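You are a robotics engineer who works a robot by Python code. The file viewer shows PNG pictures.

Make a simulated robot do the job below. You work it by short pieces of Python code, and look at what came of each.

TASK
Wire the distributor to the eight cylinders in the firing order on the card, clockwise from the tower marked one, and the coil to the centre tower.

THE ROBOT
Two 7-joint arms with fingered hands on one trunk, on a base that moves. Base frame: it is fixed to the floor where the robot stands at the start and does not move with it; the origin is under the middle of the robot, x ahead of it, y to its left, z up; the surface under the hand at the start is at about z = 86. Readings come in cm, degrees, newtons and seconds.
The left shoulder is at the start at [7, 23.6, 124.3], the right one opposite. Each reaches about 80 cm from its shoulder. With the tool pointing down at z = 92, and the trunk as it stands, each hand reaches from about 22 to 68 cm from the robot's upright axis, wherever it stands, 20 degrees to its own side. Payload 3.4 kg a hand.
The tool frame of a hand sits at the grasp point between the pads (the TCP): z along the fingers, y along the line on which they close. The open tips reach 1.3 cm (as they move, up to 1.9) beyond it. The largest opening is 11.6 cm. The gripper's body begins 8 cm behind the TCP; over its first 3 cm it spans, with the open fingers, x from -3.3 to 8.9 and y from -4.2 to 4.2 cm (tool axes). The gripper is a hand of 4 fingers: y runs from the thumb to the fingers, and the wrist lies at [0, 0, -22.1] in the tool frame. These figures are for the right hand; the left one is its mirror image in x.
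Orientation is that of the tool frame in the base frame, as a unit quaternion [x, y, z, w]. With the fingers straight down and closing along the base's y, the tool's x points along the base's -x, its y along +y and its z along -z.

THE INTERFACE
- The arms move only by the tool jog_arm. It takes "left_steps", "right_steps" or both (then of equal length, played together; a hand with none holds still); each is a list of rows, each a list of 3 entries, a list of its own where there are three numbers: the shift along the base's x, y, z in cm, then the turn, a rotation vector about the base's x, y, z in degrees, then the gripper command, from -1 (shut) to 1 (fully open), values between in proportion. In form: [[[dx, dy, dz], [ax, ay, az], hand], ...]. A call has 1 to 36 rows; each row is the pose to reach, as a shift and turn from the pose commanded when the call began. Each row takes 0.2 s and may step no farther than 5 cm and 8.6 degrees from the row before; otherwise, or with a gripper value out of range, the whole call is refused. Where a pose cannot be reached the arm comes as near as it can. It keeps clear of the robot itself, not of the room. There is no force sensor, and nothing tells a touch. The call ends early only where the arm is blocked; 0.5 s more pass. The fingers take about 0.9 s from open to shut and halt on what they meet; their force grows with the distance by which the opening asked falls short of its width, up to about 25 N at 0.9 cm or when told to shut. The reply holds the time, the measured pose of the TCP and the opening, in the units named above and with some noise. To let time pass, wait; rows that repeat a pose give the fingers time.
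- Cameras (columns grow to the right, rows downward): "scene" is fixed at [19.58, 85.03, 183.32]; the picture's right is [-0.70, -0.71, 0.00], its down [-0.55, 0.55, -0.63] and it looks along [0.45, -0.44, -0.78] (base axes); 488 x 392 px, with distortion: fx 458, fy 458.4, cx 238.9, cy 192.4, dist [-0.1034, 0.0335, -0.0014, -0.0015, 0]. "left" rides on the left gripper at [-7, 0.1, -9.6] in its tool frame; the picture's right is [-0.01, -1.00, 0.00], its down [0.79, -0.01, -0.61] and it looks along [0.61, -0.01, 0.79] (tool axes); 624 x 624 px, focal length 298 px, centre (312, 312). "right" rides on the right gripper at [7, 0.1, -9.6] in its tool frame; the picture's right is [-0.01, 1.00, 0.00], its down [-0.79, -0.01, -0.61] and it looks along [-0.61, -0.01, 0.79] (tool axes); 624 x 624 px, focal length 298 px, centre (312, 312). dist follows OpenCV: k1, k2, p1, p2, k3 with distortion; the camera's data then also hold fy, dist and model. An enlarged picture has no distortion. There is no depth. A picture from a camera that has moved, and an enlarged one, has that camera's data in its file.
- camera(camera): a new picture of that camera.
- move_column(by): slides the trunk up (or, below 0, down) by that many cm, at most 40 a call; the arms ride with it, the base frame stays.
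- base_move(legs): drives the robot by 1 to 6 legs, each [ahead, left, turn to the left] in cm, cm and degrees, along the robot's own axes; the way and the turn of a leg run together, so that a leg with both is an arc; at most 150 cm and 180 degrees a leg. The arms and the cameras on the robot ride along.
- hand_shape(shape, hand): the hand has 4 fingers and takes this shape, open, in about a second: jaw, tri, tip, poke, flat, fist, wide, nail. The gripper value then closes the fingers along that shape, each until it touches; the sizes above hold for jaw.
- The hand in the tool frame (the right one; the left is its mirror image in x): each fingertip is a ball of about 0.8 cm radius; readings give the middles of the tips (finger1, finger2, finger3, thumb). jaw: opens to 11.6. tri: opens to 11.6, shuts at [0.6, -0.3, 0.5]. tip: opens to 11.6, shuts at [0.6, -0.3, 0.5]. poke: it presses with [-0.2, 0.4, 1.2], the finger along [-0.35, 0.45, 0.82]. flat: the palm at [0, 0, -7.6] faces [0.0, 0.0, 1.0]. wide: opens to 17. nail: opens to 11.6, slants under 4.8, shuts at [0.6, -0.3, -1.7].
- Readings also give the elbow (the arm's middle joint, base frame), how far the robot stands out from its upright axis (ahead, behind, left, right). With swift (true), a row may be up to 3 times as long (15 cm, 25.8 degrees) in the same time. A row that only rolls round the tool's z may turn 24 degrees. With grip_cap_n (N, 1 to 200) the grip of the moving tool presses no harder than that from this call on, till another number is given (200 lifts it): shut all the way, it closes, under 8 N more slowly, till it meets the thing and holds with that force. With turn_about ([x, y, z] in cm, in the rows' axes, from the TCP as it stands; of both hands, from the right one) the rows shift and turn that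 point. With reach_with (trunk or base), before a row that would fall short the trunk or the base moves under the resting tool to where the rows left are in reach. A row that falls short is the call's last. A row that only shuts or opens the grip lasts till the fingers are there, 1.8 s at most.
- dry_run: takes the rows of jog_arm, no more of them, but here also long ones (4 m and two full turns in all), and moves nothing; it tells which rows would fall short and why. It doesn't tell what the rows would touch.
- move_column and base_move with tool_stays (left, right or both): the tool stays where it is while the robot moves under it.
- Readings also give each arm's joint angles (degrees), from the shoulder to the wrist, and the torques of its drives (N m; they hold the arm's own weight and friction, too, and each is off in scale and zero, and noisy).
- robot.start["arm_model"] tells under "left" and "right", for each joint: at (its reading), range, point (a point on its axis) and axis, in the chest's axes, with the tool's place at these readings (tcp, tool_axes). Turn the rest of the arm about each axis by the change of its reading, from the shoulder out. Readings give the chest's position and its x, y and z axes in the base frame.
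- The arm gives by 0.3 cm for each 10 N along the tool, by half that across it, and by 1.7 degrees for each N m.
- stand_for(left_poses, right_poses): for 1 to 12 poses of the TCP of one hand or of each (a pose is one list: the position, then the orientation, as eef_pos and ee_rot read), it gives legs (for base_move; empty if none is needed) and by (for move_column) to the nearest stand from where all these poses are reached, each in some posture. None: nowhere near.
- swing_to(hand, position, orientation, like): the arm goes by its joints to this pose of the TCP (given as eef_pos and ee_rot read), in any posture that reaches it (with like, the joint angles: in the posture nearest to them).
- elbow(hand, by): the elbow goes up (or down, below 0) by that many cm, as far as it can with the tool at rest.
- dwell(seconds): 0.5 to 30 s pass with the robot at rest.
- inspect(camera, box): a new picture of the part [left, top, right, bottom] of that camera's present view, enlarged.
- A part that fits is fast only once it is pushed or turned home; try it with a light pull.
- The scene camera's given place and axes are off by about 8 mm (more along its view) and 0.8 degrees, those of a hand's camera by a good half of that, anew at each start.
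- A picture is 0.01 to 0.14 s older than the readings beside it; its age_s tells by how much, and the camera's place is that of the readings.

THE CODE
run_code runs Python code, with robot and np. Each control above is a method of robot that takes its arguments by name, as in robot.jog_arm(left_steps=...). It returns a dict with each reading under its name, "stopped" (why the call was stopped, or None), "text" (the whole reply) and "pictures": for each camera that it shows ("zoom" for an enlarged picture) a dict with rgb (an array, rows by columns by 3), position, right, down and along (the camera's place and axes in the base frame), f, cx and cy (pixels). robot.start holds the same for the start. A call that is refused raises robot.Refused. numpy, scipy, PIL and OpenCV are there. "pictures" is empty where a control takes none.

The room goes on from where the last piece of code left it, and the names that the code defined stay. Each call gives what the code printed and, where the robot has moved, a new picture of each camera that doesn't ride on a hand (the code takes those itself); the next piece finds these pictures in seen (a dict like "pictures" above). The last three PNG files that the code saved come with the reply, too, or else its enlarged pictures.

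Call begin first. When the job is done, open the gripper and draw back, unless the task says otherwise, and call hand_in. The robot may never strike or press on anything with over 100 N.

Request:
begin()

```text
The code runs in /workdir/runs/start0.
time_s: 0.0
left_eef_pos: [34.92, 22.0, 124.08]
left_ee_rot: [0.001, 1.0, 0.0, 0.0]
left_opening: 11.57
left_shape: jaw
left_fingertips: [[-1.93, 6.65, 0.56], [1.9, 6.61, 0.48], [1.85, -6.55, 0.41], [-1.89, -6.64, 0.51]]
left_joint angles: [-6.4, 134.6, 37.5, 116.6, -39.1, 89.6, -45.5]
left_joint torques: [5.15, 3.44, 3.31, -4.59, -0.02, 0.07, -0.02]
left_elbow: [11.56, 42.0, 144.36]
right_eef_pos: [55.86, -11.06, 114.87]
right_ee_rot: [0.0, 1.0, 0.0, -0.001]
right_opening: 11.59
right_shape: jaw
right_fingertips: [[1.88, 6.62, 0.49], [-1.91, 6.54, 0.56], [-1.93, -6.59, 0.49], [1.9, -6.56, 0.56]]
right_joint angles: [93.3, 18.5, -69.9, 65.2, -96.3, 110.4, 136.2]
right_joint torques: [20.42, 0.53, 4.82, 1.61, 0.04, 0.0, 0.01]
right_elbow: [33.61, -29.69, 126.89]
trunk travel left (down, up): [-75.0, 19.0]
robot x, y, heading: [-0.0, -0.03, 0.2]
stands out: [60.9, 26.3, 49.6, 37.2]
chest position: [0.27, -0.07, 124.42]
chest axes: [[1.0, 0.0, -0.0027], [0.0, 1.0, -0.0005], [0.0027, 0.0005, 1.0]]
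at 0 s; pictures: scene
```

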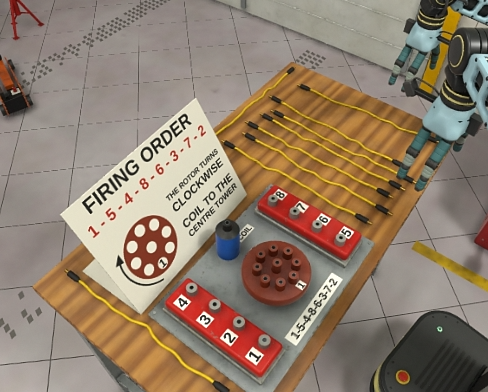

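```python
from PIL import Image
import cv2, os
print(robot.start.keys())
print(robot.start['arm_model'])
def save(p,name): Image.fromarray(p['rgb']).save(name)
r=robot.inspect(camera='scene',box=[140,170,380,392]); p=r['pictures']['zoom']; save(p,'a.png'); print({k:v for k,v in p.items() if k!='rgb'}, p['rgb'].shape)
r=robot.camera(camera='left'); p=r['pictures']['left']; save(p,'b.png'); print({k:v for k,v in p.items() if k!='rgb'})
r=robot.camera(camera='right'); p=r['pictures']['right']; save(p,'c.png'); print({k:v for k,v in p.items() if k!='rgb'})
print(r['text'])
```

```text
dict_keys(['stopped', 'text', 'time_s', 'left_eef_pos', 'left_ee_rot', 'left_opening', 'left_shape', 'left_fingertips', 'left_joint angles', 'left_joint torques', 'left_elbow', 'right_eef_pos', 'right_ee_rot', 'right_opening', 'right_shape', 'right_fingertips', 'right_joint angles', 'right_joint torques', 'right_elbow', 'trunk travel left (down, up)', 'robot x, y, heading', 'stands out', 'chest position', 'chest axes', 'pictures', 'arm_model'])
{'left': {'at': [-6.44, 134.56, 37.49, 116.6, -39.12, 89.56, -45.5], 'range': [[-66.0, 170.0], [-23.0, 147.0], [-147.0, 147.0], [2.0, 144.0], [-164.0, 164.0], [-115.0, 115.0], [-172.0, 172.0]], 'point': [[6.67, 16.85, 0.04], [6.67, 23.54, 0.04], [7.3, 29.38, 5.77], [11.17, 41.79, 20.11], [19.37, 36.26, 22.3], [34.09, 21.8, 22.2], [34.11, 21.8, 16.7]], 'axis': [[0.0, -1.0, -0.0005], [0.994, 0.0001, -0.1095], [-0.0768, -0.7121, -0.6979], [0.5431, 0.5571, -0.6282], [-0.7133, 0.7009, 0.0049], [0.7009, 0.7133, 0.0035], [-0.0044, -0.0006, 1.0]], 'slides': [False, False, False, False, False, False, False], 'tcp': [34.18, 21.81, 0.05], 'tool_axes': [[-1.0, 0.0, -0.0044], [0.0, 1.0, 0.0006], [0.0044, 0.0006, -1.0]]}, 'right': {'at': [93.29, 18.5, -69.93, 65.23,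 -96.27, 110.4, 136.17], 'range': [[-66.0, 170.0], [-23.0, 147.0], [-147.0, 147.0], [2.0, 144.0], [-164.0, 164.0], [-115.0, 115.0], [-172.0, 172.0]], 'point': [[6.67, -16.99, 0.02], [6.67, -23.68, 0.01], [14.44, -26.28, 0.48], [33.35, -29.8, 2.6], [41.78, -25.14, 5.73], [55.15, -11.19, 12.98], [55.18, -11.19, 7.48]], 'axis': [[0.0, -1.0, -0.0005], [0.06, 0.0005, -0.9982], [0.9466, -0.3173, 0.0567], [-0.1651, -0.326, 0.9309], [0.6481, 0.6756, 0.3515], [-0.721, 0.6929, -0.0025], [0.004, 0.0005, -1.0]], 'slides': [False, False, False, False, False, False, False], 'tcp': [55.24, -11.18, -9.16], 'tool_axes': [[-1.0, 0.0006, -0.004], [0.0006, 1.0, 0.0005], [0.004, 0.0005, -1.0]]}}
{'position': array([ 19.58,  85.03, 183.32]), 'right': array([-0.7039, -0.7103,  0.    ]), 'down': array([-0.5519,  0.5469, -0.6295]), 'along': array([ 0.4472, -0.4431, -0.777 ]), 'f': 785.1, 'cx': 205.6, 'cy': 38.5, 'age_s': 0.025} (392, 488, 3)
{'position': array([ 41.68,  22.01, 133.73]), 'right': array([ 9.8e-03, -1.0e+00,  8.0e-04]), 'down': array([-0.7943, -0.0073,  0.6075]), 'along': array([-0.6074, -0.0066, -0.7944]), 'f': 298.2, 'cx': 312.0, 'cy': 312.0, 'age_s': 0.02}
{'position': array([ 48.83, -10.97, 124.57]), 'right': array([9.7e-03, 1.0e+00, 2.0e-04]), 'down': array([ 0.7963, -0.0077,  0.6049]), 'along': array([ 0.6048, -0.0057, -0.7964]), 'f': 298.2, 'cx': 312.0, 'cy': 312.0, 'age_s': 0.016}
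taken
at 0 s; pictures: a.png, b.png, c.png
```

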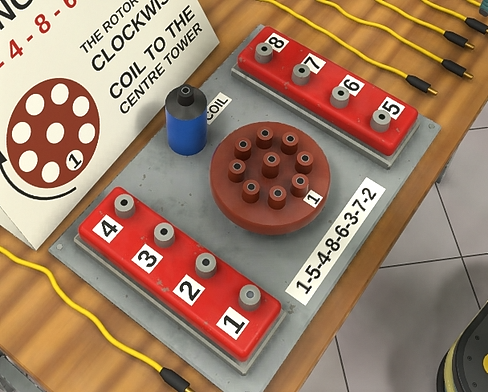

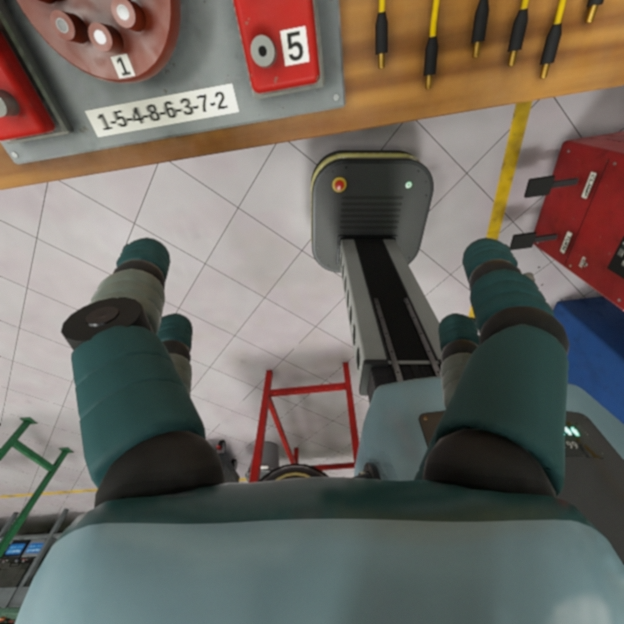

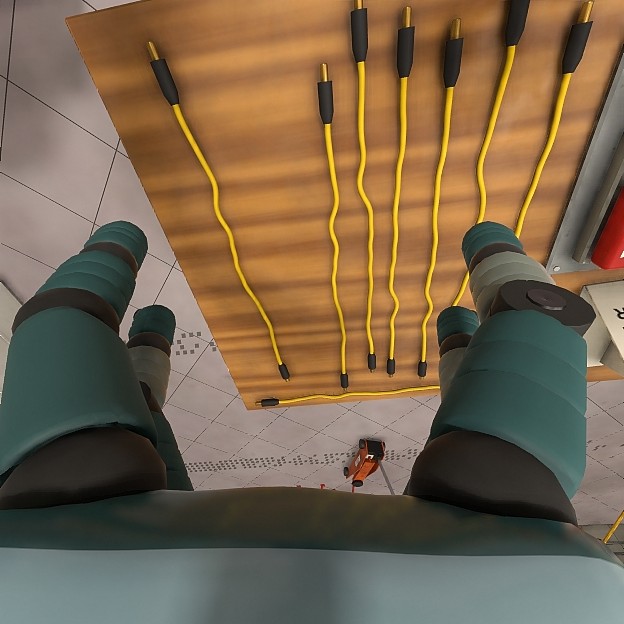

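```python
from scipy.spatial.transform import Rotation as R
np.set_printoptions(precision=2,suppress=True,linewidth=160)
def ray(p,u,v):
    x=(u-p['cx'])/p['f']; y=(v-p['cy'])/p.get('fy',p['f'])
    if p.get('dist') is not None:
        K=np.array([[p['f'],0,p['cx']],[0,p.get('fy',p['f']),p['cy']],[0,0,1]])
        x,y=cv2.undistortPoints(np.array([[[u,v]]],float),K,np.array(p['dist']))[0,0]
    d=np.array(p['along'])+x*np.array(p['right'])+y*np.array(p['down'])
    return np.array(p['position']),d/np.linalg.norm(d)
def onz(p,u,v,z):
    o,d=ray(p,u,v); return o+d*(z-o[2])/d[2]
def proj(p,X):
    d=np.array(X)-p['position']; z=d@p['along']
    return np.array([p['cx']+p['f']*(d@p['right'])/z,p['cy']+p['f']*(d@p['down'])/z])
def tri(obs):
    A=np.zeros((3,3));b=np.zeros(3)
    rs=[ray(*o) for o in obs]
    for o,d in rs:
        M=np.eye(3)-np.outer(d,d);A+=M;b+=M@o
    X=np.linalg.solve(A,b)
    return X,[np.linalg.norm(np.cross(X-o,d)) for o,d in rs]
def zoom(cam,box,name=None,scale=1):
    p=robot.inspect(camera=cam,box=[int(b) for b in box])['pictures']['zoom']
    if name:
        im=Image.fromarray(p['rgb'])
        if scale!=1: im=im.resize((int(im.width*scale),int(im.height*scale)),Image.LANCZOS)
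        im.save(name)
    return p
z1=zoom('scene',[200,50,444,246],'a.png',2)
z2=zoom('scene',[20,200,264,392],'b.png',2)
z3=zoom('scene',[225,225,330,310],'c.png',2)
s0=robot.start['pictures']['scene']
print({k:v for k,v in s0.items() if k!='rgb'})
for n,(u,v) in dict(corner1=(292,63),corner2=(33,287),c3=(440,128),c4=(310,390),dist=(277,266),card1=(140,311),card2=(247,203)).items():
    print(n,onz(s0,u,v,86))
```

```text
{'position': array([ 19.58,  85.03, 183.32]), 'right': array([-0.7 , -0.71,  0.  ]), 'down': array([-0.55,  0.55, -0.63]), 'along': array([ 0.45, -0.44, -0.78]), 'f': 458.0, 'cx': 238.9, 'cy': 192.4, 'fy': 458.4, 'dist': array([-0.1 ,  0.03, -0.  , -0.  ,  0.  ]), 'model': 'radial', 'age_s': 0.025}
corner1 [104.55 -26.01  86.  ]
corner2 [89.52 84.97 86.  ]
c3 [ 49.33 -34.11  86.  ]
c4 [28.02 55.99 86.  ]
dist [52.74 39.14 86.  ]
card1 [66.73 70.07 86.  ]
card2 [71.46 30.56 86.  ]
at 0 s; pictures: a.png, b.png, c.png
```

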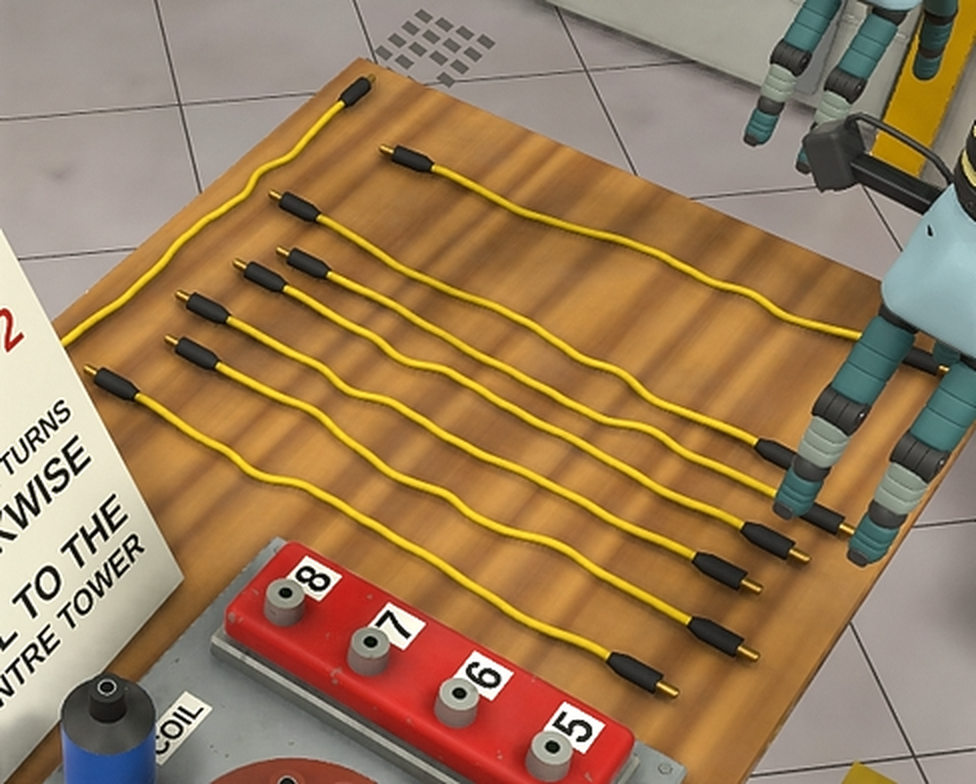

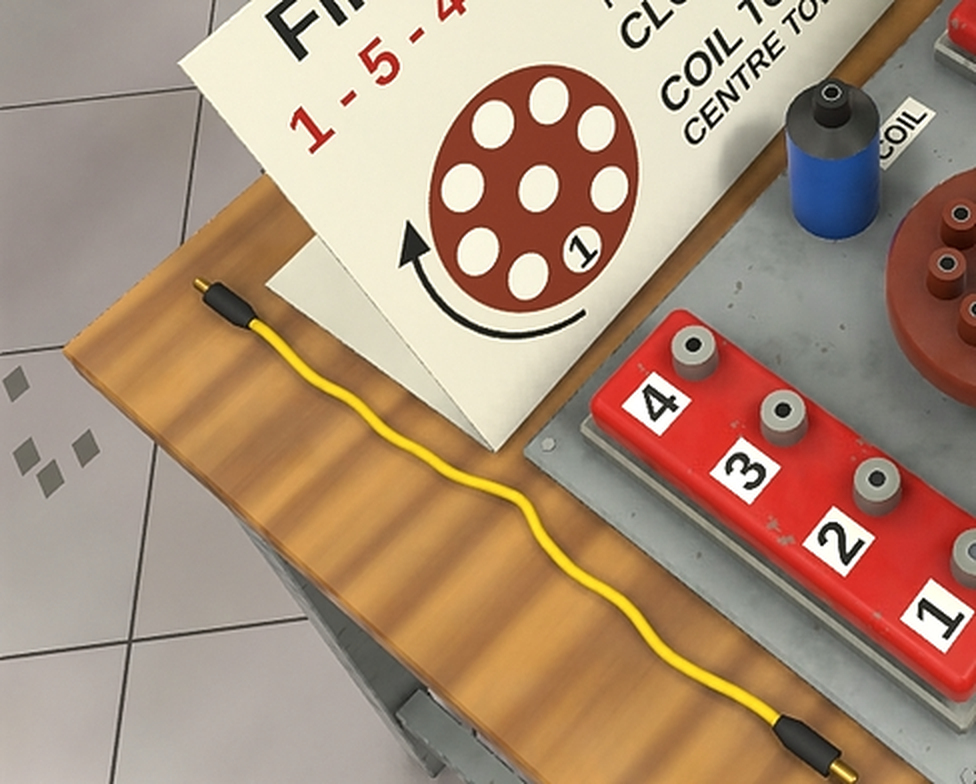

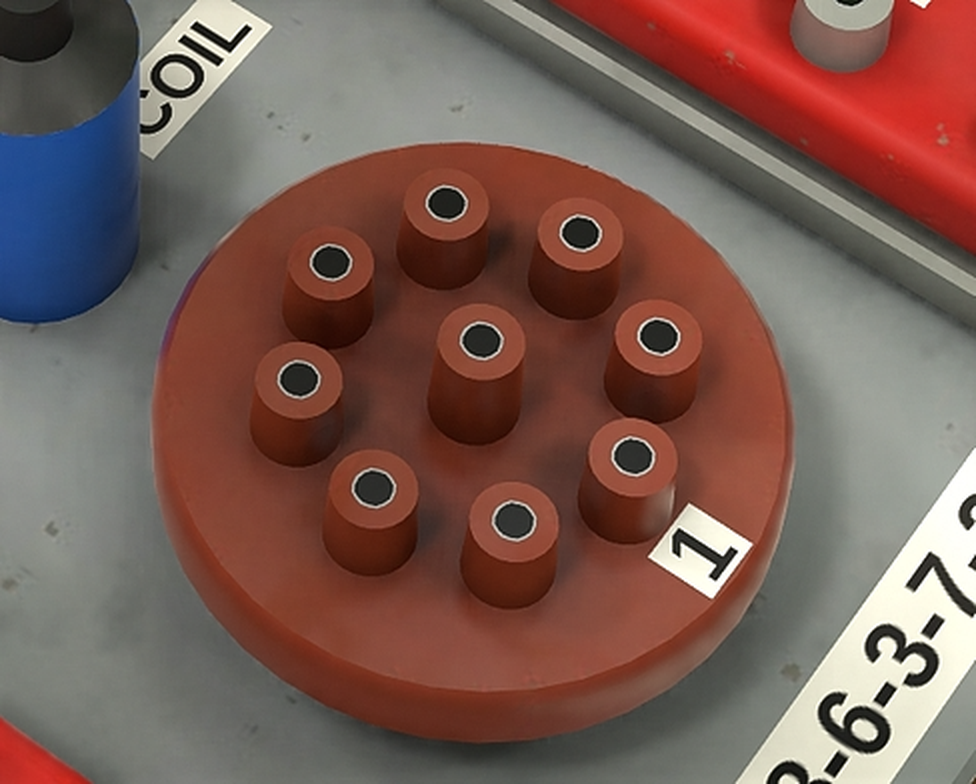

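```python
import time,datetime
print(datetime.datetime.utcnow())
ims=[]
for sh in ['tri','tip','nail']:
    r=robot.hand_shape(shape=sh,hand='right')
    print(sh,'open',r['right_opening'],r['right_fingertips'])
    row=[]
    for g in [-0.5,-0.76,-1]:
        r=robot.jog_arm(right_steps=[[[0,0,0],[0,0,0],g]])
        print(sh,g,r['right_opening'],r['right_fingertips'],list(r['pictures'].keys()))
        if g==-0.76:
            row.append(robot.camera(camera='right')['pictures']['right']['rgb'])
            z=zoom('scene',[360,0,488,102])
            row.append(cv2.resize(z['rgb'],(777,624)))
    Image.fromarray(np.hstack(row)).save(sh+'.png')
print(r['text'])
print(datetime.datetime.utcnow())
```

```text
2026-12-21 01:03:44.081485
tri open 11.59 [[1.88, 6.62, 0.49], [-1.91, 6.54, 0.56], [-1.93, -6.59, 0.49], [1.9, -6.56, 0.56]]
tri -0.5 2.72 [[1.93, 2.14, 0.49], [-1.96, 2.19, 0.55], [-1.95, -2.07, 0.5], [1.83, -2.17, 0.47]] []
tri -0.76 1.34 [[1.96, 1.39, 0.43], [-1.88, 1.44, 0.38], [-1.9, -1.35, 0.33], [1.93, -1.52, 0.5]] []
tri -1 0.0 [[1.88, 0.62, 0.36], [-1.95, 0.55, 0.4], [-1.84, -0.53, 0.44], [1.82, -0.39, 0.41]] []
tip open 11.37 [[1.96, 6.09, 0.68], [-1.9, 6.09, 0.57], [-1.88, -6.11, 0.58], [1.86, -5.88, 0.7]]
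tip -0.5 2.72 [[1.89, 1.92, 0.37], [-1.9, 2.01, 0.42], [-1.9, -1.9, 0.34], [1.93, -2.07, 0.46]] []
tip -0.76 1.22 [[1.97, 1.26, 0.41], [-1.94, 1.28, 0.44], [-1.86, -1.35, 0.4], [1.9, -1.43, 0.53]] []
tip -1 0.01 [[1.89, 0.64, 0.44], [-1.89, 0.47, 0.38], [-1.94, -0.47, 0.37], [1.92, -0.41, 0.49]] []
nail open 11.47 [[1.84, 6.06, 0.63], [-1.98, 6.04, 0.62], [-1.93, -6.07, 0.69], [1.92, -6.29, 0.55]]
nail -0.5 2.91 [[1.82, 2.2, -1.62], [-1.81, 2.17, -1.68], [-1.95, -2.17, -1.65], [1.85, -2.17, -1.74]] []
nail -0.76 1.46 [[2.01, 1.39, -1.8], [-1.91, 1.35, -1.78], [-1.92, -1.34, -1.81], [1.92, -1.46, -1.8]] []
nail -1 0.0 [[1.93, 0.56, -1.95], [-1.92, 0.55, -1.8], [-1.87, -0.5, -1.76], [1.88, -0.48, -1.87]] []
time_s: 17.1
left_eef_pos: [34.92, 21.96, 124.06]
left_ee_rot: [0.001, 1.0, -0.001, -0.001]
left_opening: 11.57
left_shape: jaw
left_fingertips: [[-1.93, 6.65, 0.56], [1.9, 6.61, 0.48], [1.85, -6.55, 0.41], [-1.89, -6.64, 0.51]]
left_joint angles: [-6.5, 134.6, 37.5, 116.6, -39.1, 89.5, -45.5]
left_joint torques: [4.93, 3.86, 3.24, -4.65, -0.04, 0.08, -0.06]
left_elbow: [11.56, 42.0, 144.36]
right_eef_pos: [55.78, -11.15, 114.99]
right_ee_rot: [0.0, 1.0, -0.001, -0.001]
right_opening: 0.0
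right_shape: nail
right_fingertips: [[1.93, 0.56, -1.95], [-1.92, 0.55, -1.8], [-1.87, -0.5, -1.76], [1.88, -0.48, -1.87]]
right_joint angles: [93.2, 18.8, -69.9, 65.7, -96.1, 110.6, 136.4]
right_joint torques: [20.64, 0.36, 5.57, 1.69, 0.05, 0.04, 0.06]
right_elbow: [33.88, -29.86, 126.78]
right joints allow a turn about the tool's z of: [30.0, -300.0]
trunk travel left (down, up): [-75.0, 19.0]
robot x, y, heading: [-0.0, -0.03, 0.2]
stands out: [60.8, 26.3, 49.6, 37.3]
chest position: [0.27, -0.07, 124.42]
chest axes: [[1.0, 0.0, -0.0027], [0.0, 1.0, -0.0005], [0.0027, 0.0005, 1.0]]
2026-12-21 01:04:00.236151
at 17 s; pictures: scene, tri.png, tip.png, nail.png
```

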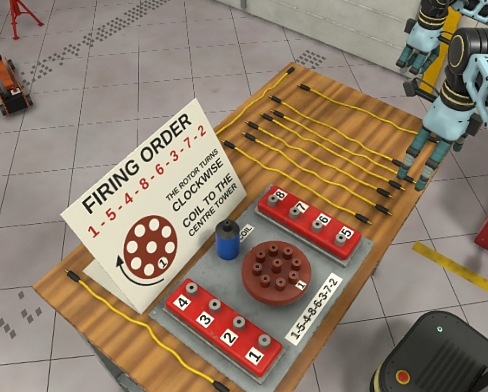

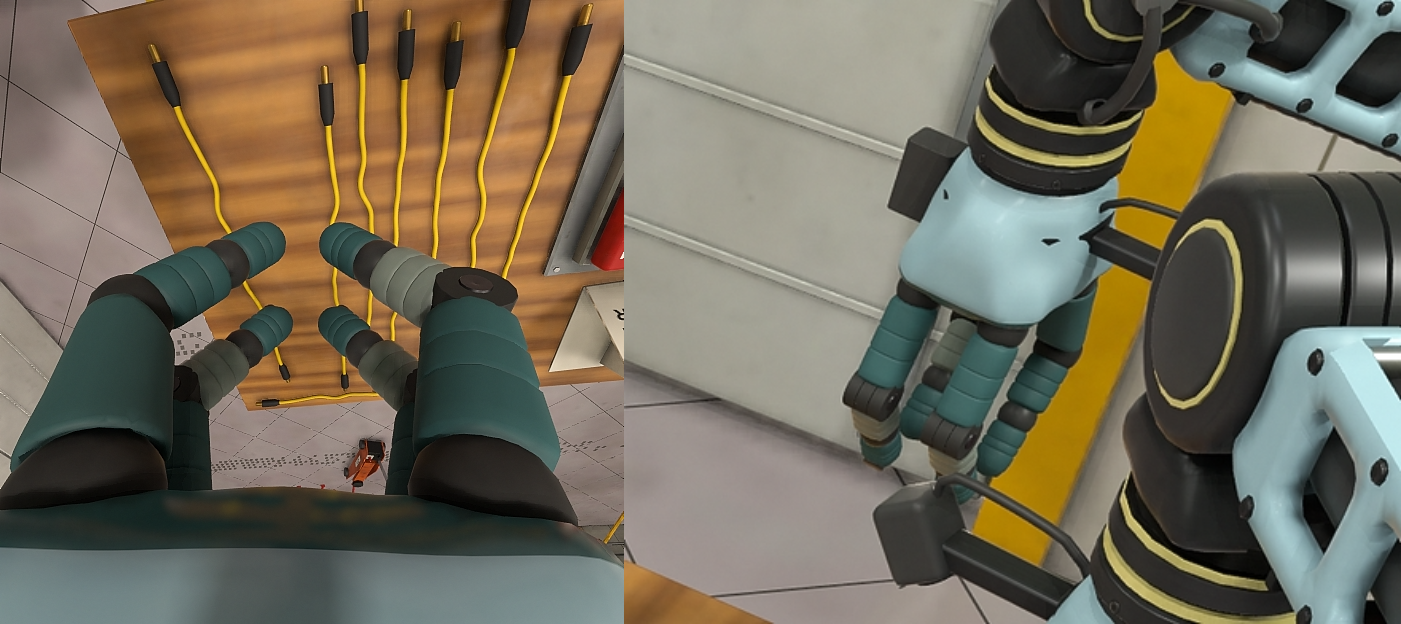

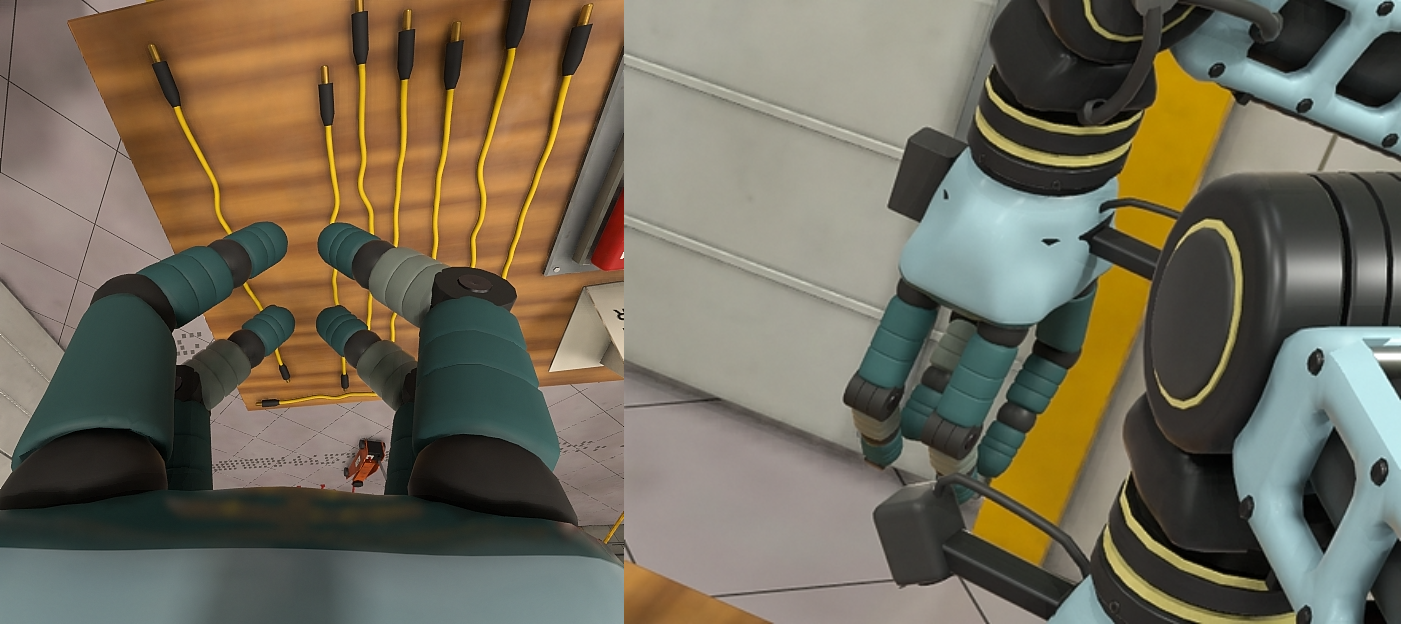

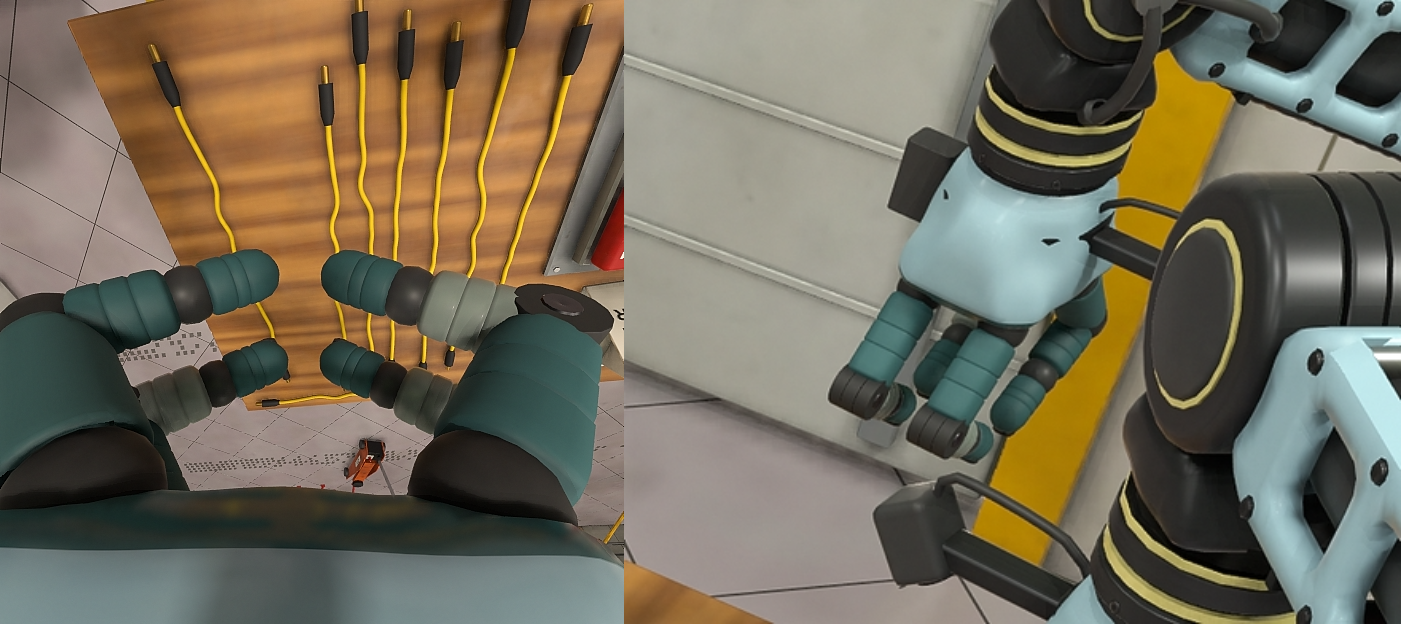

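```python
from scipy.spatial.transform import Slerp
robot.hand_shape(shape='jaw',hand='right')
pc=robot.camera(camera='right')['pictures']['right']
for n,pts in dict(l3=[(408,9),(407,28),(405,78),(391,358),(391,375)],l1=[(152,43),(158,61),(175,106)]).items():
    P=[onz(pc,u,v,86.7) for u,v in pts]; print(n,P,[np.linalg.norm(P[i+1]-P[i]) for i in range(len(P)-1)])
zz=zoom('right',[340,0,444,104],'a.png',1.5)
def orient(hand,yaw,pitch,roll=0):
    y,p=np.radians([yaw,pitch])
    z=np.array([np.cos(p)*np.cos(y),np.cos(p)*np.sin(y),-np.sin(p)])
    c=np.array([np.sin(p)*np.cos(y),np.sin(p)*np.sin(y),np.cos(p)])
    x=c if hand=='right' else -c
    M=R.from_matrix(np.array([x,np.cross(z,x),z]).T)
    return M*R.from_rotvec([0,0,np.radians(roll)])
ST={}
def upd(r):
    ST['r']=r
    if r.get('stopped'): print('STOPPED:',r['stopped'])
    return r
def state():
    r=robot.camera(camera='scene'); return r
r=robot.dwell(seconds=0.5); print(r.keys())
r2=robot.camera(camera='scene'); print(r2.keys())
print(robot.dry_run(right_steps=[[[0,0,-10],[0,0,0],1]]))
print(robot.stand_for(right_poses=[list([52,42,100])+list(orient('right',0,0).as_quat())]))
print(robot.stand_for(left_poses=[list([52,42,100])+list(orient('left',0,0).as_quat())]))
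```

```text
l3 [array([43.47, -2.46, 86.7 ]), array([44.72, -2.32, 86.7 ]), array([48.36, -1.85, 86.7 ]), array([88.23,  2.73, 86.7 ]), array([92.84,  3.42, 86.7 ])] [np.float64(1.2545157637056705), np.float64(3.6733665146231003), np.float64(40.126639894394806), np.float64(4.658397626375321)]
l1 [array([ 45.51, -26.27,  86.7 ]), array([ 46.81, -26.12,  86.7 ]), array([ 50.43, -25.51,  86.7 ])] [np.float64(1.3153025165955292), np.float64(3.666068028635874)]
dict_keys(['stopped', 'text', 'time_s', 'left_eef_pos', 'left_ee_rot', 'left_opening', 'left_shape', 'left_fingertips', 'left_joint angles', 'left_joint torques', 'left_elbow', 'right_eef_pos', 'right_ee_rot', 'right_opening', 'right_shape', 'right_fingertips', 'right_joint angles', 'right_joint torques', 'right_elbow', 'trunk travel left (down, up)', 'robot x, y, heading', 'stands out', 'chest position', 'chest axes', 'pictures'])
dict_keys(['stopped', 'text', 'taken', 'pictures'])
{'stopped': None, 'text': 'every row is in reach\nright fingertips at the last pose, as now bent (base frame): [[53.8, -4.5, 104.4], [57.6, -4.5, 104.4], [57.6, -17.7, 104.4], [53.8, -17.7, 104.4]]', 'every row is in reach': '', 'right fingertips at the last pose, as now bent (base frame)': [[53.8, -4.5, 104.4], [57.6, -4.5, 104.4], [57.6, -17.7, 104.4], [53.8, -17.7, 104.4]], 'pictures': {}}
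{'stopped': None, 'text': 'legs: [[0.0, 22.5, 0.0], [0.0, 0.0, 15.0]]\nby: -10.0', 'legs': [[0.0, 22.5, 0.0], [0.0, 0.0, 15.0]], 'by': -10.0, 'pictures': {}}
{'stopped': None, 'text': 'legs: []\nby: 0.0', 'legs': [], 'by': 0.0, 'pictures': {}}
at 19 s; pictures: scene, a.png
```

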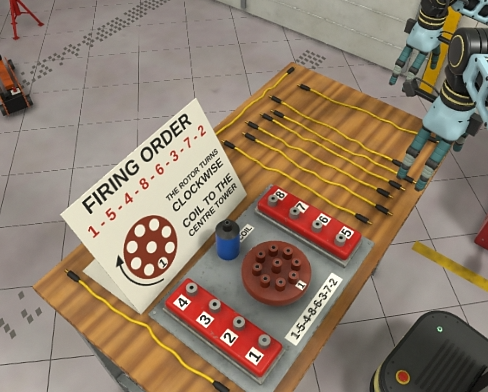

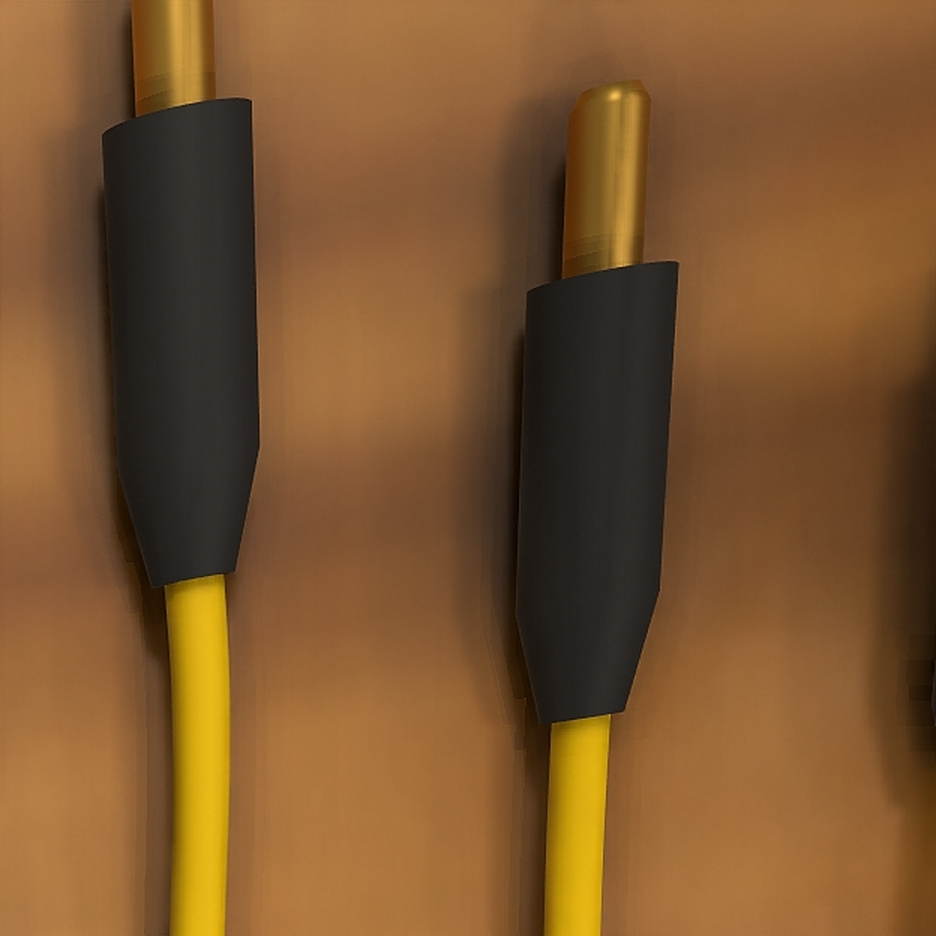

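```python
CMD={}; GR={'left':1.0,'right':-1.0}
def rd(hand,r=None):
    r=r or ST['r']; return np.array(r[hand+'_eef_pos'],float),R.from_quat(r[hand+'_ee_rot'])
def sync(hands=('left','right')):
    for h in hands: CMD[h]=rd(h)
upd(robot.dwell(seconds=0.5)); sync()
GR['right']=float(np.clip(ST['r']['right_opening']/11.6*2-1,-1,1)); print(ST['r']['right_opening'])
def gv(op): return float(np.clip(op/11.6*2-1,-1,1))
def path(p0,R0,wps,step=3.0,astep=7.0):
    out=[]
    for p1,R1 in wps:
        p1=np.array(p1,float) if p1 is not None else p0
        R1=R1 if R1 is not None else R0
        rv=(R1*R0.inv()).as_rotvec()
        n=max(1,int(np.ceil(max(np.linalg.norm(p1-p0)/step,np.degrees(np.linalg.norm(rv))/astep)-1e-6)))
        for i in range(1,n+1):
            out.append((p0+(p1-p0)*i/n,R.from_rotvec(rv*i/n)*R0))
        p0,R0=p1,R1
    return out
def rows(hand,poses,g):
    p0,R0=CMD[hand]
    return [[[float(a) for a in p-p0],[float(a) for a in np.degrees((Q*R0.inv()).as_rotvec())],float(g)] for p,Q in poses]
def follow(hand,wps,g=None,step=3.0,astep=7.0,**kw):
    if g is not None: GR[hand]=g
    ps=path(*CMD[hand],wps,step,astep)
    while ps:
        n=min(len(ps),36)
        while n>1 and max(np.degrees((Q*CMD[hand][1].inv()).magnitude()) for p,Q in ps[:n])>170: n-=1
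        ch,ps=ps[:n],ps[n:]
        r=upd(robot.jog_arm(**{hand+'_steps':rows(hand,ch,GR[hand])},**kw))
        CMD[hand]=ch[-1]
        p,Q=rd(hand); e=np.linalg.norm(p-CMD[hand][0]); ea=np.degrees((Q*CMD[hand][1].inv()).magnitude())
        if r.get('stopped') or e>1.0 or ea>4:
            print('OFF',hand,e,ea,'\n',r['text']); sync([hand]); return False
    return True
def move(hand,p=None,Q=None,g=None,**kw): return follow(hand,[(p,Q)],g,**kw)
def dry(hand,wps):
    p0,R0=CMD[hand]
    ps=path(p0,R0,wps,30,60)
    return robot.dry_run(**{hand+'_steps':rows(hand,ps,GR[hand])})['text']
def info(hand):
    r=ST['r']; print(hand,r[hand+'_eef_pos'],r[hand+'_ee_rot'],'open',r[hand+'_opening'],'J',r[hand+'_joint angles'],'elb',r[hand+'_elbow'],'base',r['robot x, y, heading'],'chest',r['chest position'])
def cam(h,name=None):
    p=robot.camera(camera=h)['pictures'][h]
    if name: save(p,name)
    return p
print(dry('left',[([58,40,118],orient('left',0,60))]))
move('left',[58,40,118],orient('left',0,60)); info('left')
pl=cam('left','a.png')
print(robot.camera(camera='left')['pictures']['left']['position'].tolist(),robot.camera(camera='left')['pictures']['left']['position'].tolist(), pl['along'].tolist())
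```

```text
11.61
every row is in reach
left fingertips at the last pose, as now bent (base frame): [[59.7, 46.5, 118.7], [56.4, 46.5, 116.8], [56.4, 33.3, 116.8], [59.7, 33.3, 118.7]]
left [57.87, 39.69, 117.99] [-0.002, 0.966, 0.002, 0.259] open 11.57 J [-25.7, 124.5, 26.5, 91.4, -69.1, 57.2, -70.6] elb [16.45, 45.48, 138.03] base [-0.0, -0.03, 0.2] chest [0.31, -0.02, 124.42]
[59.09, 39.74, 129.83] [59.09, 39.74, 129.83] [-0.1281, -0.0041, -0.9918]
at 22 s; pictures: scene, a.png
```

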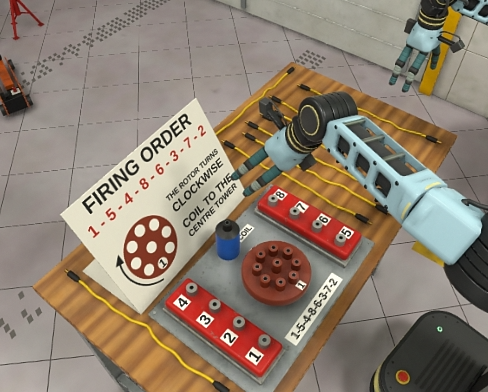

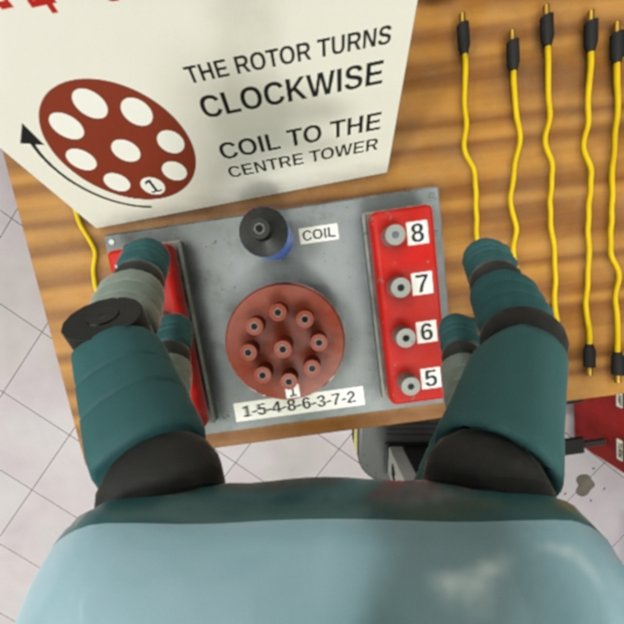

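```python
sz=dict(position=np.array([19.58,85.03,183.32]),right=np.array([-0.7039,-0.7103,0.]),down=np.array([-0.5519,0.5469,-0.6295]),along=np.array([0.4472,-0.4431,-0.777]),f=785.1,cx=205.6,cy=38.5)
sp=dict(c1=(251,294),c2=(206,262),c3=(164,232),c4=(124,203),c5=(381,118),c6=(341,94),c7=(302,70),c8=(264,48),coil=(186,90),T1=(300,180),T2=(279,191),T3=(251,186),T4=(237,165),T5=(243,143),T6=(264,133),T7=(290,138),T8=(305,157),TC=(271,158))
lp=dict(T1=(289,381),T2=(262,375),T3=(247,351),T4=(255,325),T5=(278,312),T6=(304,319),T7=(319,342),T8=(312,368),TC=(282,349),coil=(261,228),c8=(395,234),c7=(400,286),c6=(405,337),c5=(410,385))
S={}
for k in lp:
    X,e=tri([(sz,*sp[k]),(pl,*lp[k])]); S[k]=X; print(k,X,np.array(e))
for k in ['c1','c2','c3','c4']:
    S[k]=onz(sz,*sp[k],S['c5'][2]); print(k,S[k])
z=zoom('left',[225,285,345,405],'a.png')
z=zoom('scene',[55,90,255,320],'b.png',2)
```

```text
T1 [45.87 42.23 94.52] [0.09 0.09]
T2 [46.65 45.46 94.83] [0.15 0.15]
T3 [49.62 47.32 94.67] [0.09 0.09]
T4 [52.89 46.37 94.72] [0.01 0.01]
T5 [54.51 43.58 94.99] [0.03 0.03]
T6 [53.68 40.48 94.89] [0.07 0.07]
T7 [50.84 38.6  94.73] [0.13 0.13]
T8 [47.58 39.38 94.71] [0.15 0.15]
TC [50.2  43.01 95.68] [0.07 0.07]
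coil [63.62 44.9  99.07] [0.09 0.09]
c8 [63.54 30.01 94.78] [0.26 0.26]
c7 [57.52 28.71 93.87] [0.39 0.39]
c6 [51.17 27.56 93.16] [0.35 0.35]
c5 [44.83 26.53 92.85] [0.27 0.27]
c1 [40.49 56.82 92.85]
c2 [46.99 57.8  92.85]
c3 [53.4  58.76 92.85]
c4 [59.87 59.68 92.85]
at 22 s; pictures: a.png, b.png
```

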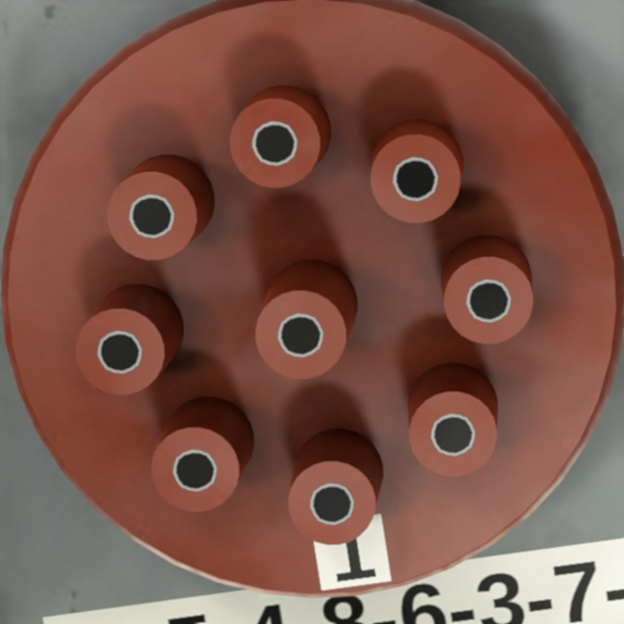

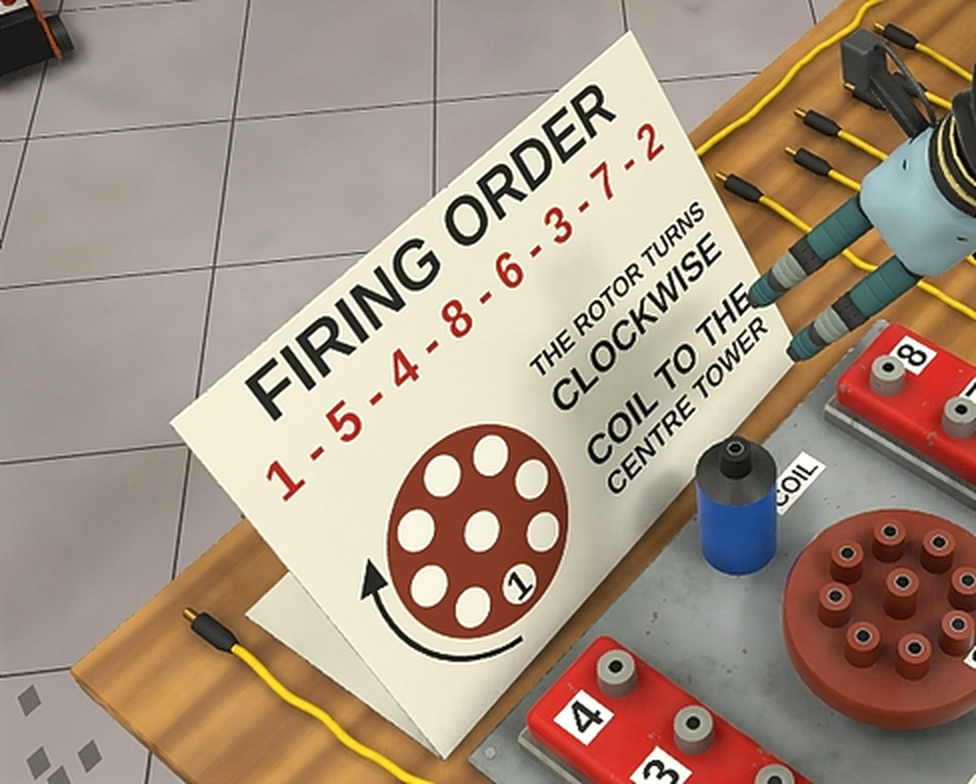

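```python
def find_hole(p,X,tol=1.2,dbg=None):
    g=cv2.cvtColor(p['rgb'],cv2.COLOR_RGB2GRAY).astype(np.float32)
    v=p['rgb'].max(2).astype(np.float32)
    v=cv2.GaussianBlur(v,(0,0),1.0)
    c=proj(p,X); dist=(np.array(X)-p['position'])@p['along']; sc=p['f']/dist
    d=np.array(X)-p['position']; d/=np.linalg.norm(d)
    ea=np.pi*(0.45*sc)**2*abs(d[2])/max(0.5,d@p['along'])
    best=None
    for th in [60,75,90,105,120]:
        m=(v<th).astype(np.uint8)
        cs,_=cv2.findContours(m,cv2.RETR_LIST,cv2.CHAIN_APPROX_NONE)
        for ct in cs:
            if len(ct)<20: continue
            a=cv2.contourArea(ct)
            if not 0.55*ea<a<1.5*ea: continue
            el=cv2.fitEllipse(ct); ae=np.pi*el[1][0]*el[1][1]/4
            if abs(a/ae-1)>0.05: continue
            if v[int(el[0][1])%v.shape[0],int(el[0][0])%v.shape[1]]>th: continue
            dd=np.linalg.norm(np.array(el[0])-c)/sc
            if dd>tol: continue
            s=abs(np.log(a/ea))+10*abs(a/ae-1)
            if best is None or s<best[0]: best=(s,np.array(el[0])+0.5,a/ea)
    return best
OBS=[]
def survey(hand,keys=None,tol=1.2,tag=None):
    upd(robot.dwell(seconds=0.5))
    p=cam(hand); pos,Q=rd(hand); n=[]
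    done=set()
    for k in (keys or S):
        if k in done: continue
        if (S[k]-p['position'])@p['along']<3: continue
        u,v=proj(p,S[k])
        if not(15<u<609 and 15<v<480): continue
        u=np.clip(u,52,572);v=np.clip(v,52,572)
        z=zoom(hand,[u-52,v-52,u+52,v+52])
        for kk in (keys or S):
            if kk in done: continue
            c=proj(z,S[kk])
            if kk==k or (60<c[0]<564 and 60<c[1]<564):
                done.add(kk)
                b=find_hole(z,S[kk],tol)
                if b is not None:
                    OBS.append(dict(hand=hand,k=kk,view=tag,xy=((b[1][0]-z['cx'])/z['f'],(b[1][1]-z['cy'])/z['f']),cp=np.array(z['position']),cR=np.array([z['right'],z['down'],z['along']]).T,base=tuple(ST['r']['robot x, y, heading'])))
                    n.append(kk)
    print(tag,n)
    return p
t=time.time()
survey('left',tag='L0'); print(time.time()-t)
views=[([52,46,112],0,60),([50,56,110],0,55),([50,32,110],0,55),([42,44,106],0,25)]
ims=[]
for i,(p,y,pt) in enumerate(views):
    move('left',p,orient('left',y,pt)); info('left')
    ims.append(survey('left',tag='L%d'%(i+1))['rgb'])
Image.fromarray(np.vstack([np.hstack(ims[:2]),np.hstack(ims[2:])])).save('a.png')
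print(time.time()-t)
```

```text
L0 ['T1', 'T2', 'T3', 'T7', 'T8', 'TC', 'T4', 'T5', 'T6', 'coil', 'c7', 'c6', 'c5']
10.181660175323486
left [51.58, 45.96, 112.06] [-0.003, 0.966, 0.001, 0.258] open 11.57 J [-4.6, 99.8, 10.2, 102.7, -87.5, 64.1, -73.7] elb [10.04, 50.5, 129.17] base [-0.0, -0.03, 0.2] chest [0.45, 0.14, 124.32]
L1 ['T1', 'T2', 'T8', 'TC', 'T3', 'T4', 'T5', 'T6', 'T7', 'coil', 'c8', 'c7', 'c1', 'c4']
left [49.58, 55.84, 110.13] [-0.001, 0.953, 0.0, 0.302] open 11.57 J [-2.5, 71.2, 28.2, 93.2, -105.7, 80.1, -95.6] elb [9.34, 50.21, 116.39] base [-0.0, -0.03, 0.2] chest [0.32, 0.32, 124.09]
L2 ['T2', 'T3', 'T5', 'TC', 'coil', 'c7', 'c6', 'c5', 'c1', 'c2', 'c3', 'c4']
left [49.83, 31.74, 110.17] [-0.003, 0.953, 0.002, 0.302] open 11.57 J [30.4, 70.0, -16.2, 127.0, -118.9, 86.2, -49.8] elb [14.47, 48.9, 117.2] base [-0.0, -0.03, 0.2] chest [0.47, 0.06, 124.24]
L3 ['T8', 'T6', 'T7', 'coil', 'c8', 'c7', 'c6', 'c5', 'c1', 'c2', 'c3', 'c4']
left [41.82, 43.65, 106.17] [-0.002, 0.844, 0.001, 0.536] open 11.57 J [79.5, 126.3, -103.4, 138.2, -165.2, 13.8, -22.2] elb [-6.79, 47.28, 126.29] base [-0.0, -0.03, 0.2] chest [0.26, 0.2, 124.25]
L4 ['T1', 'T2', 'T8', 'T3', 'T4', 'T5', 'T6', 'TC', 'T7', 'coil', 'c8', 'c7', 'c4']
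56.833324909210205
at 33 s; pictures: scene, a.png
```

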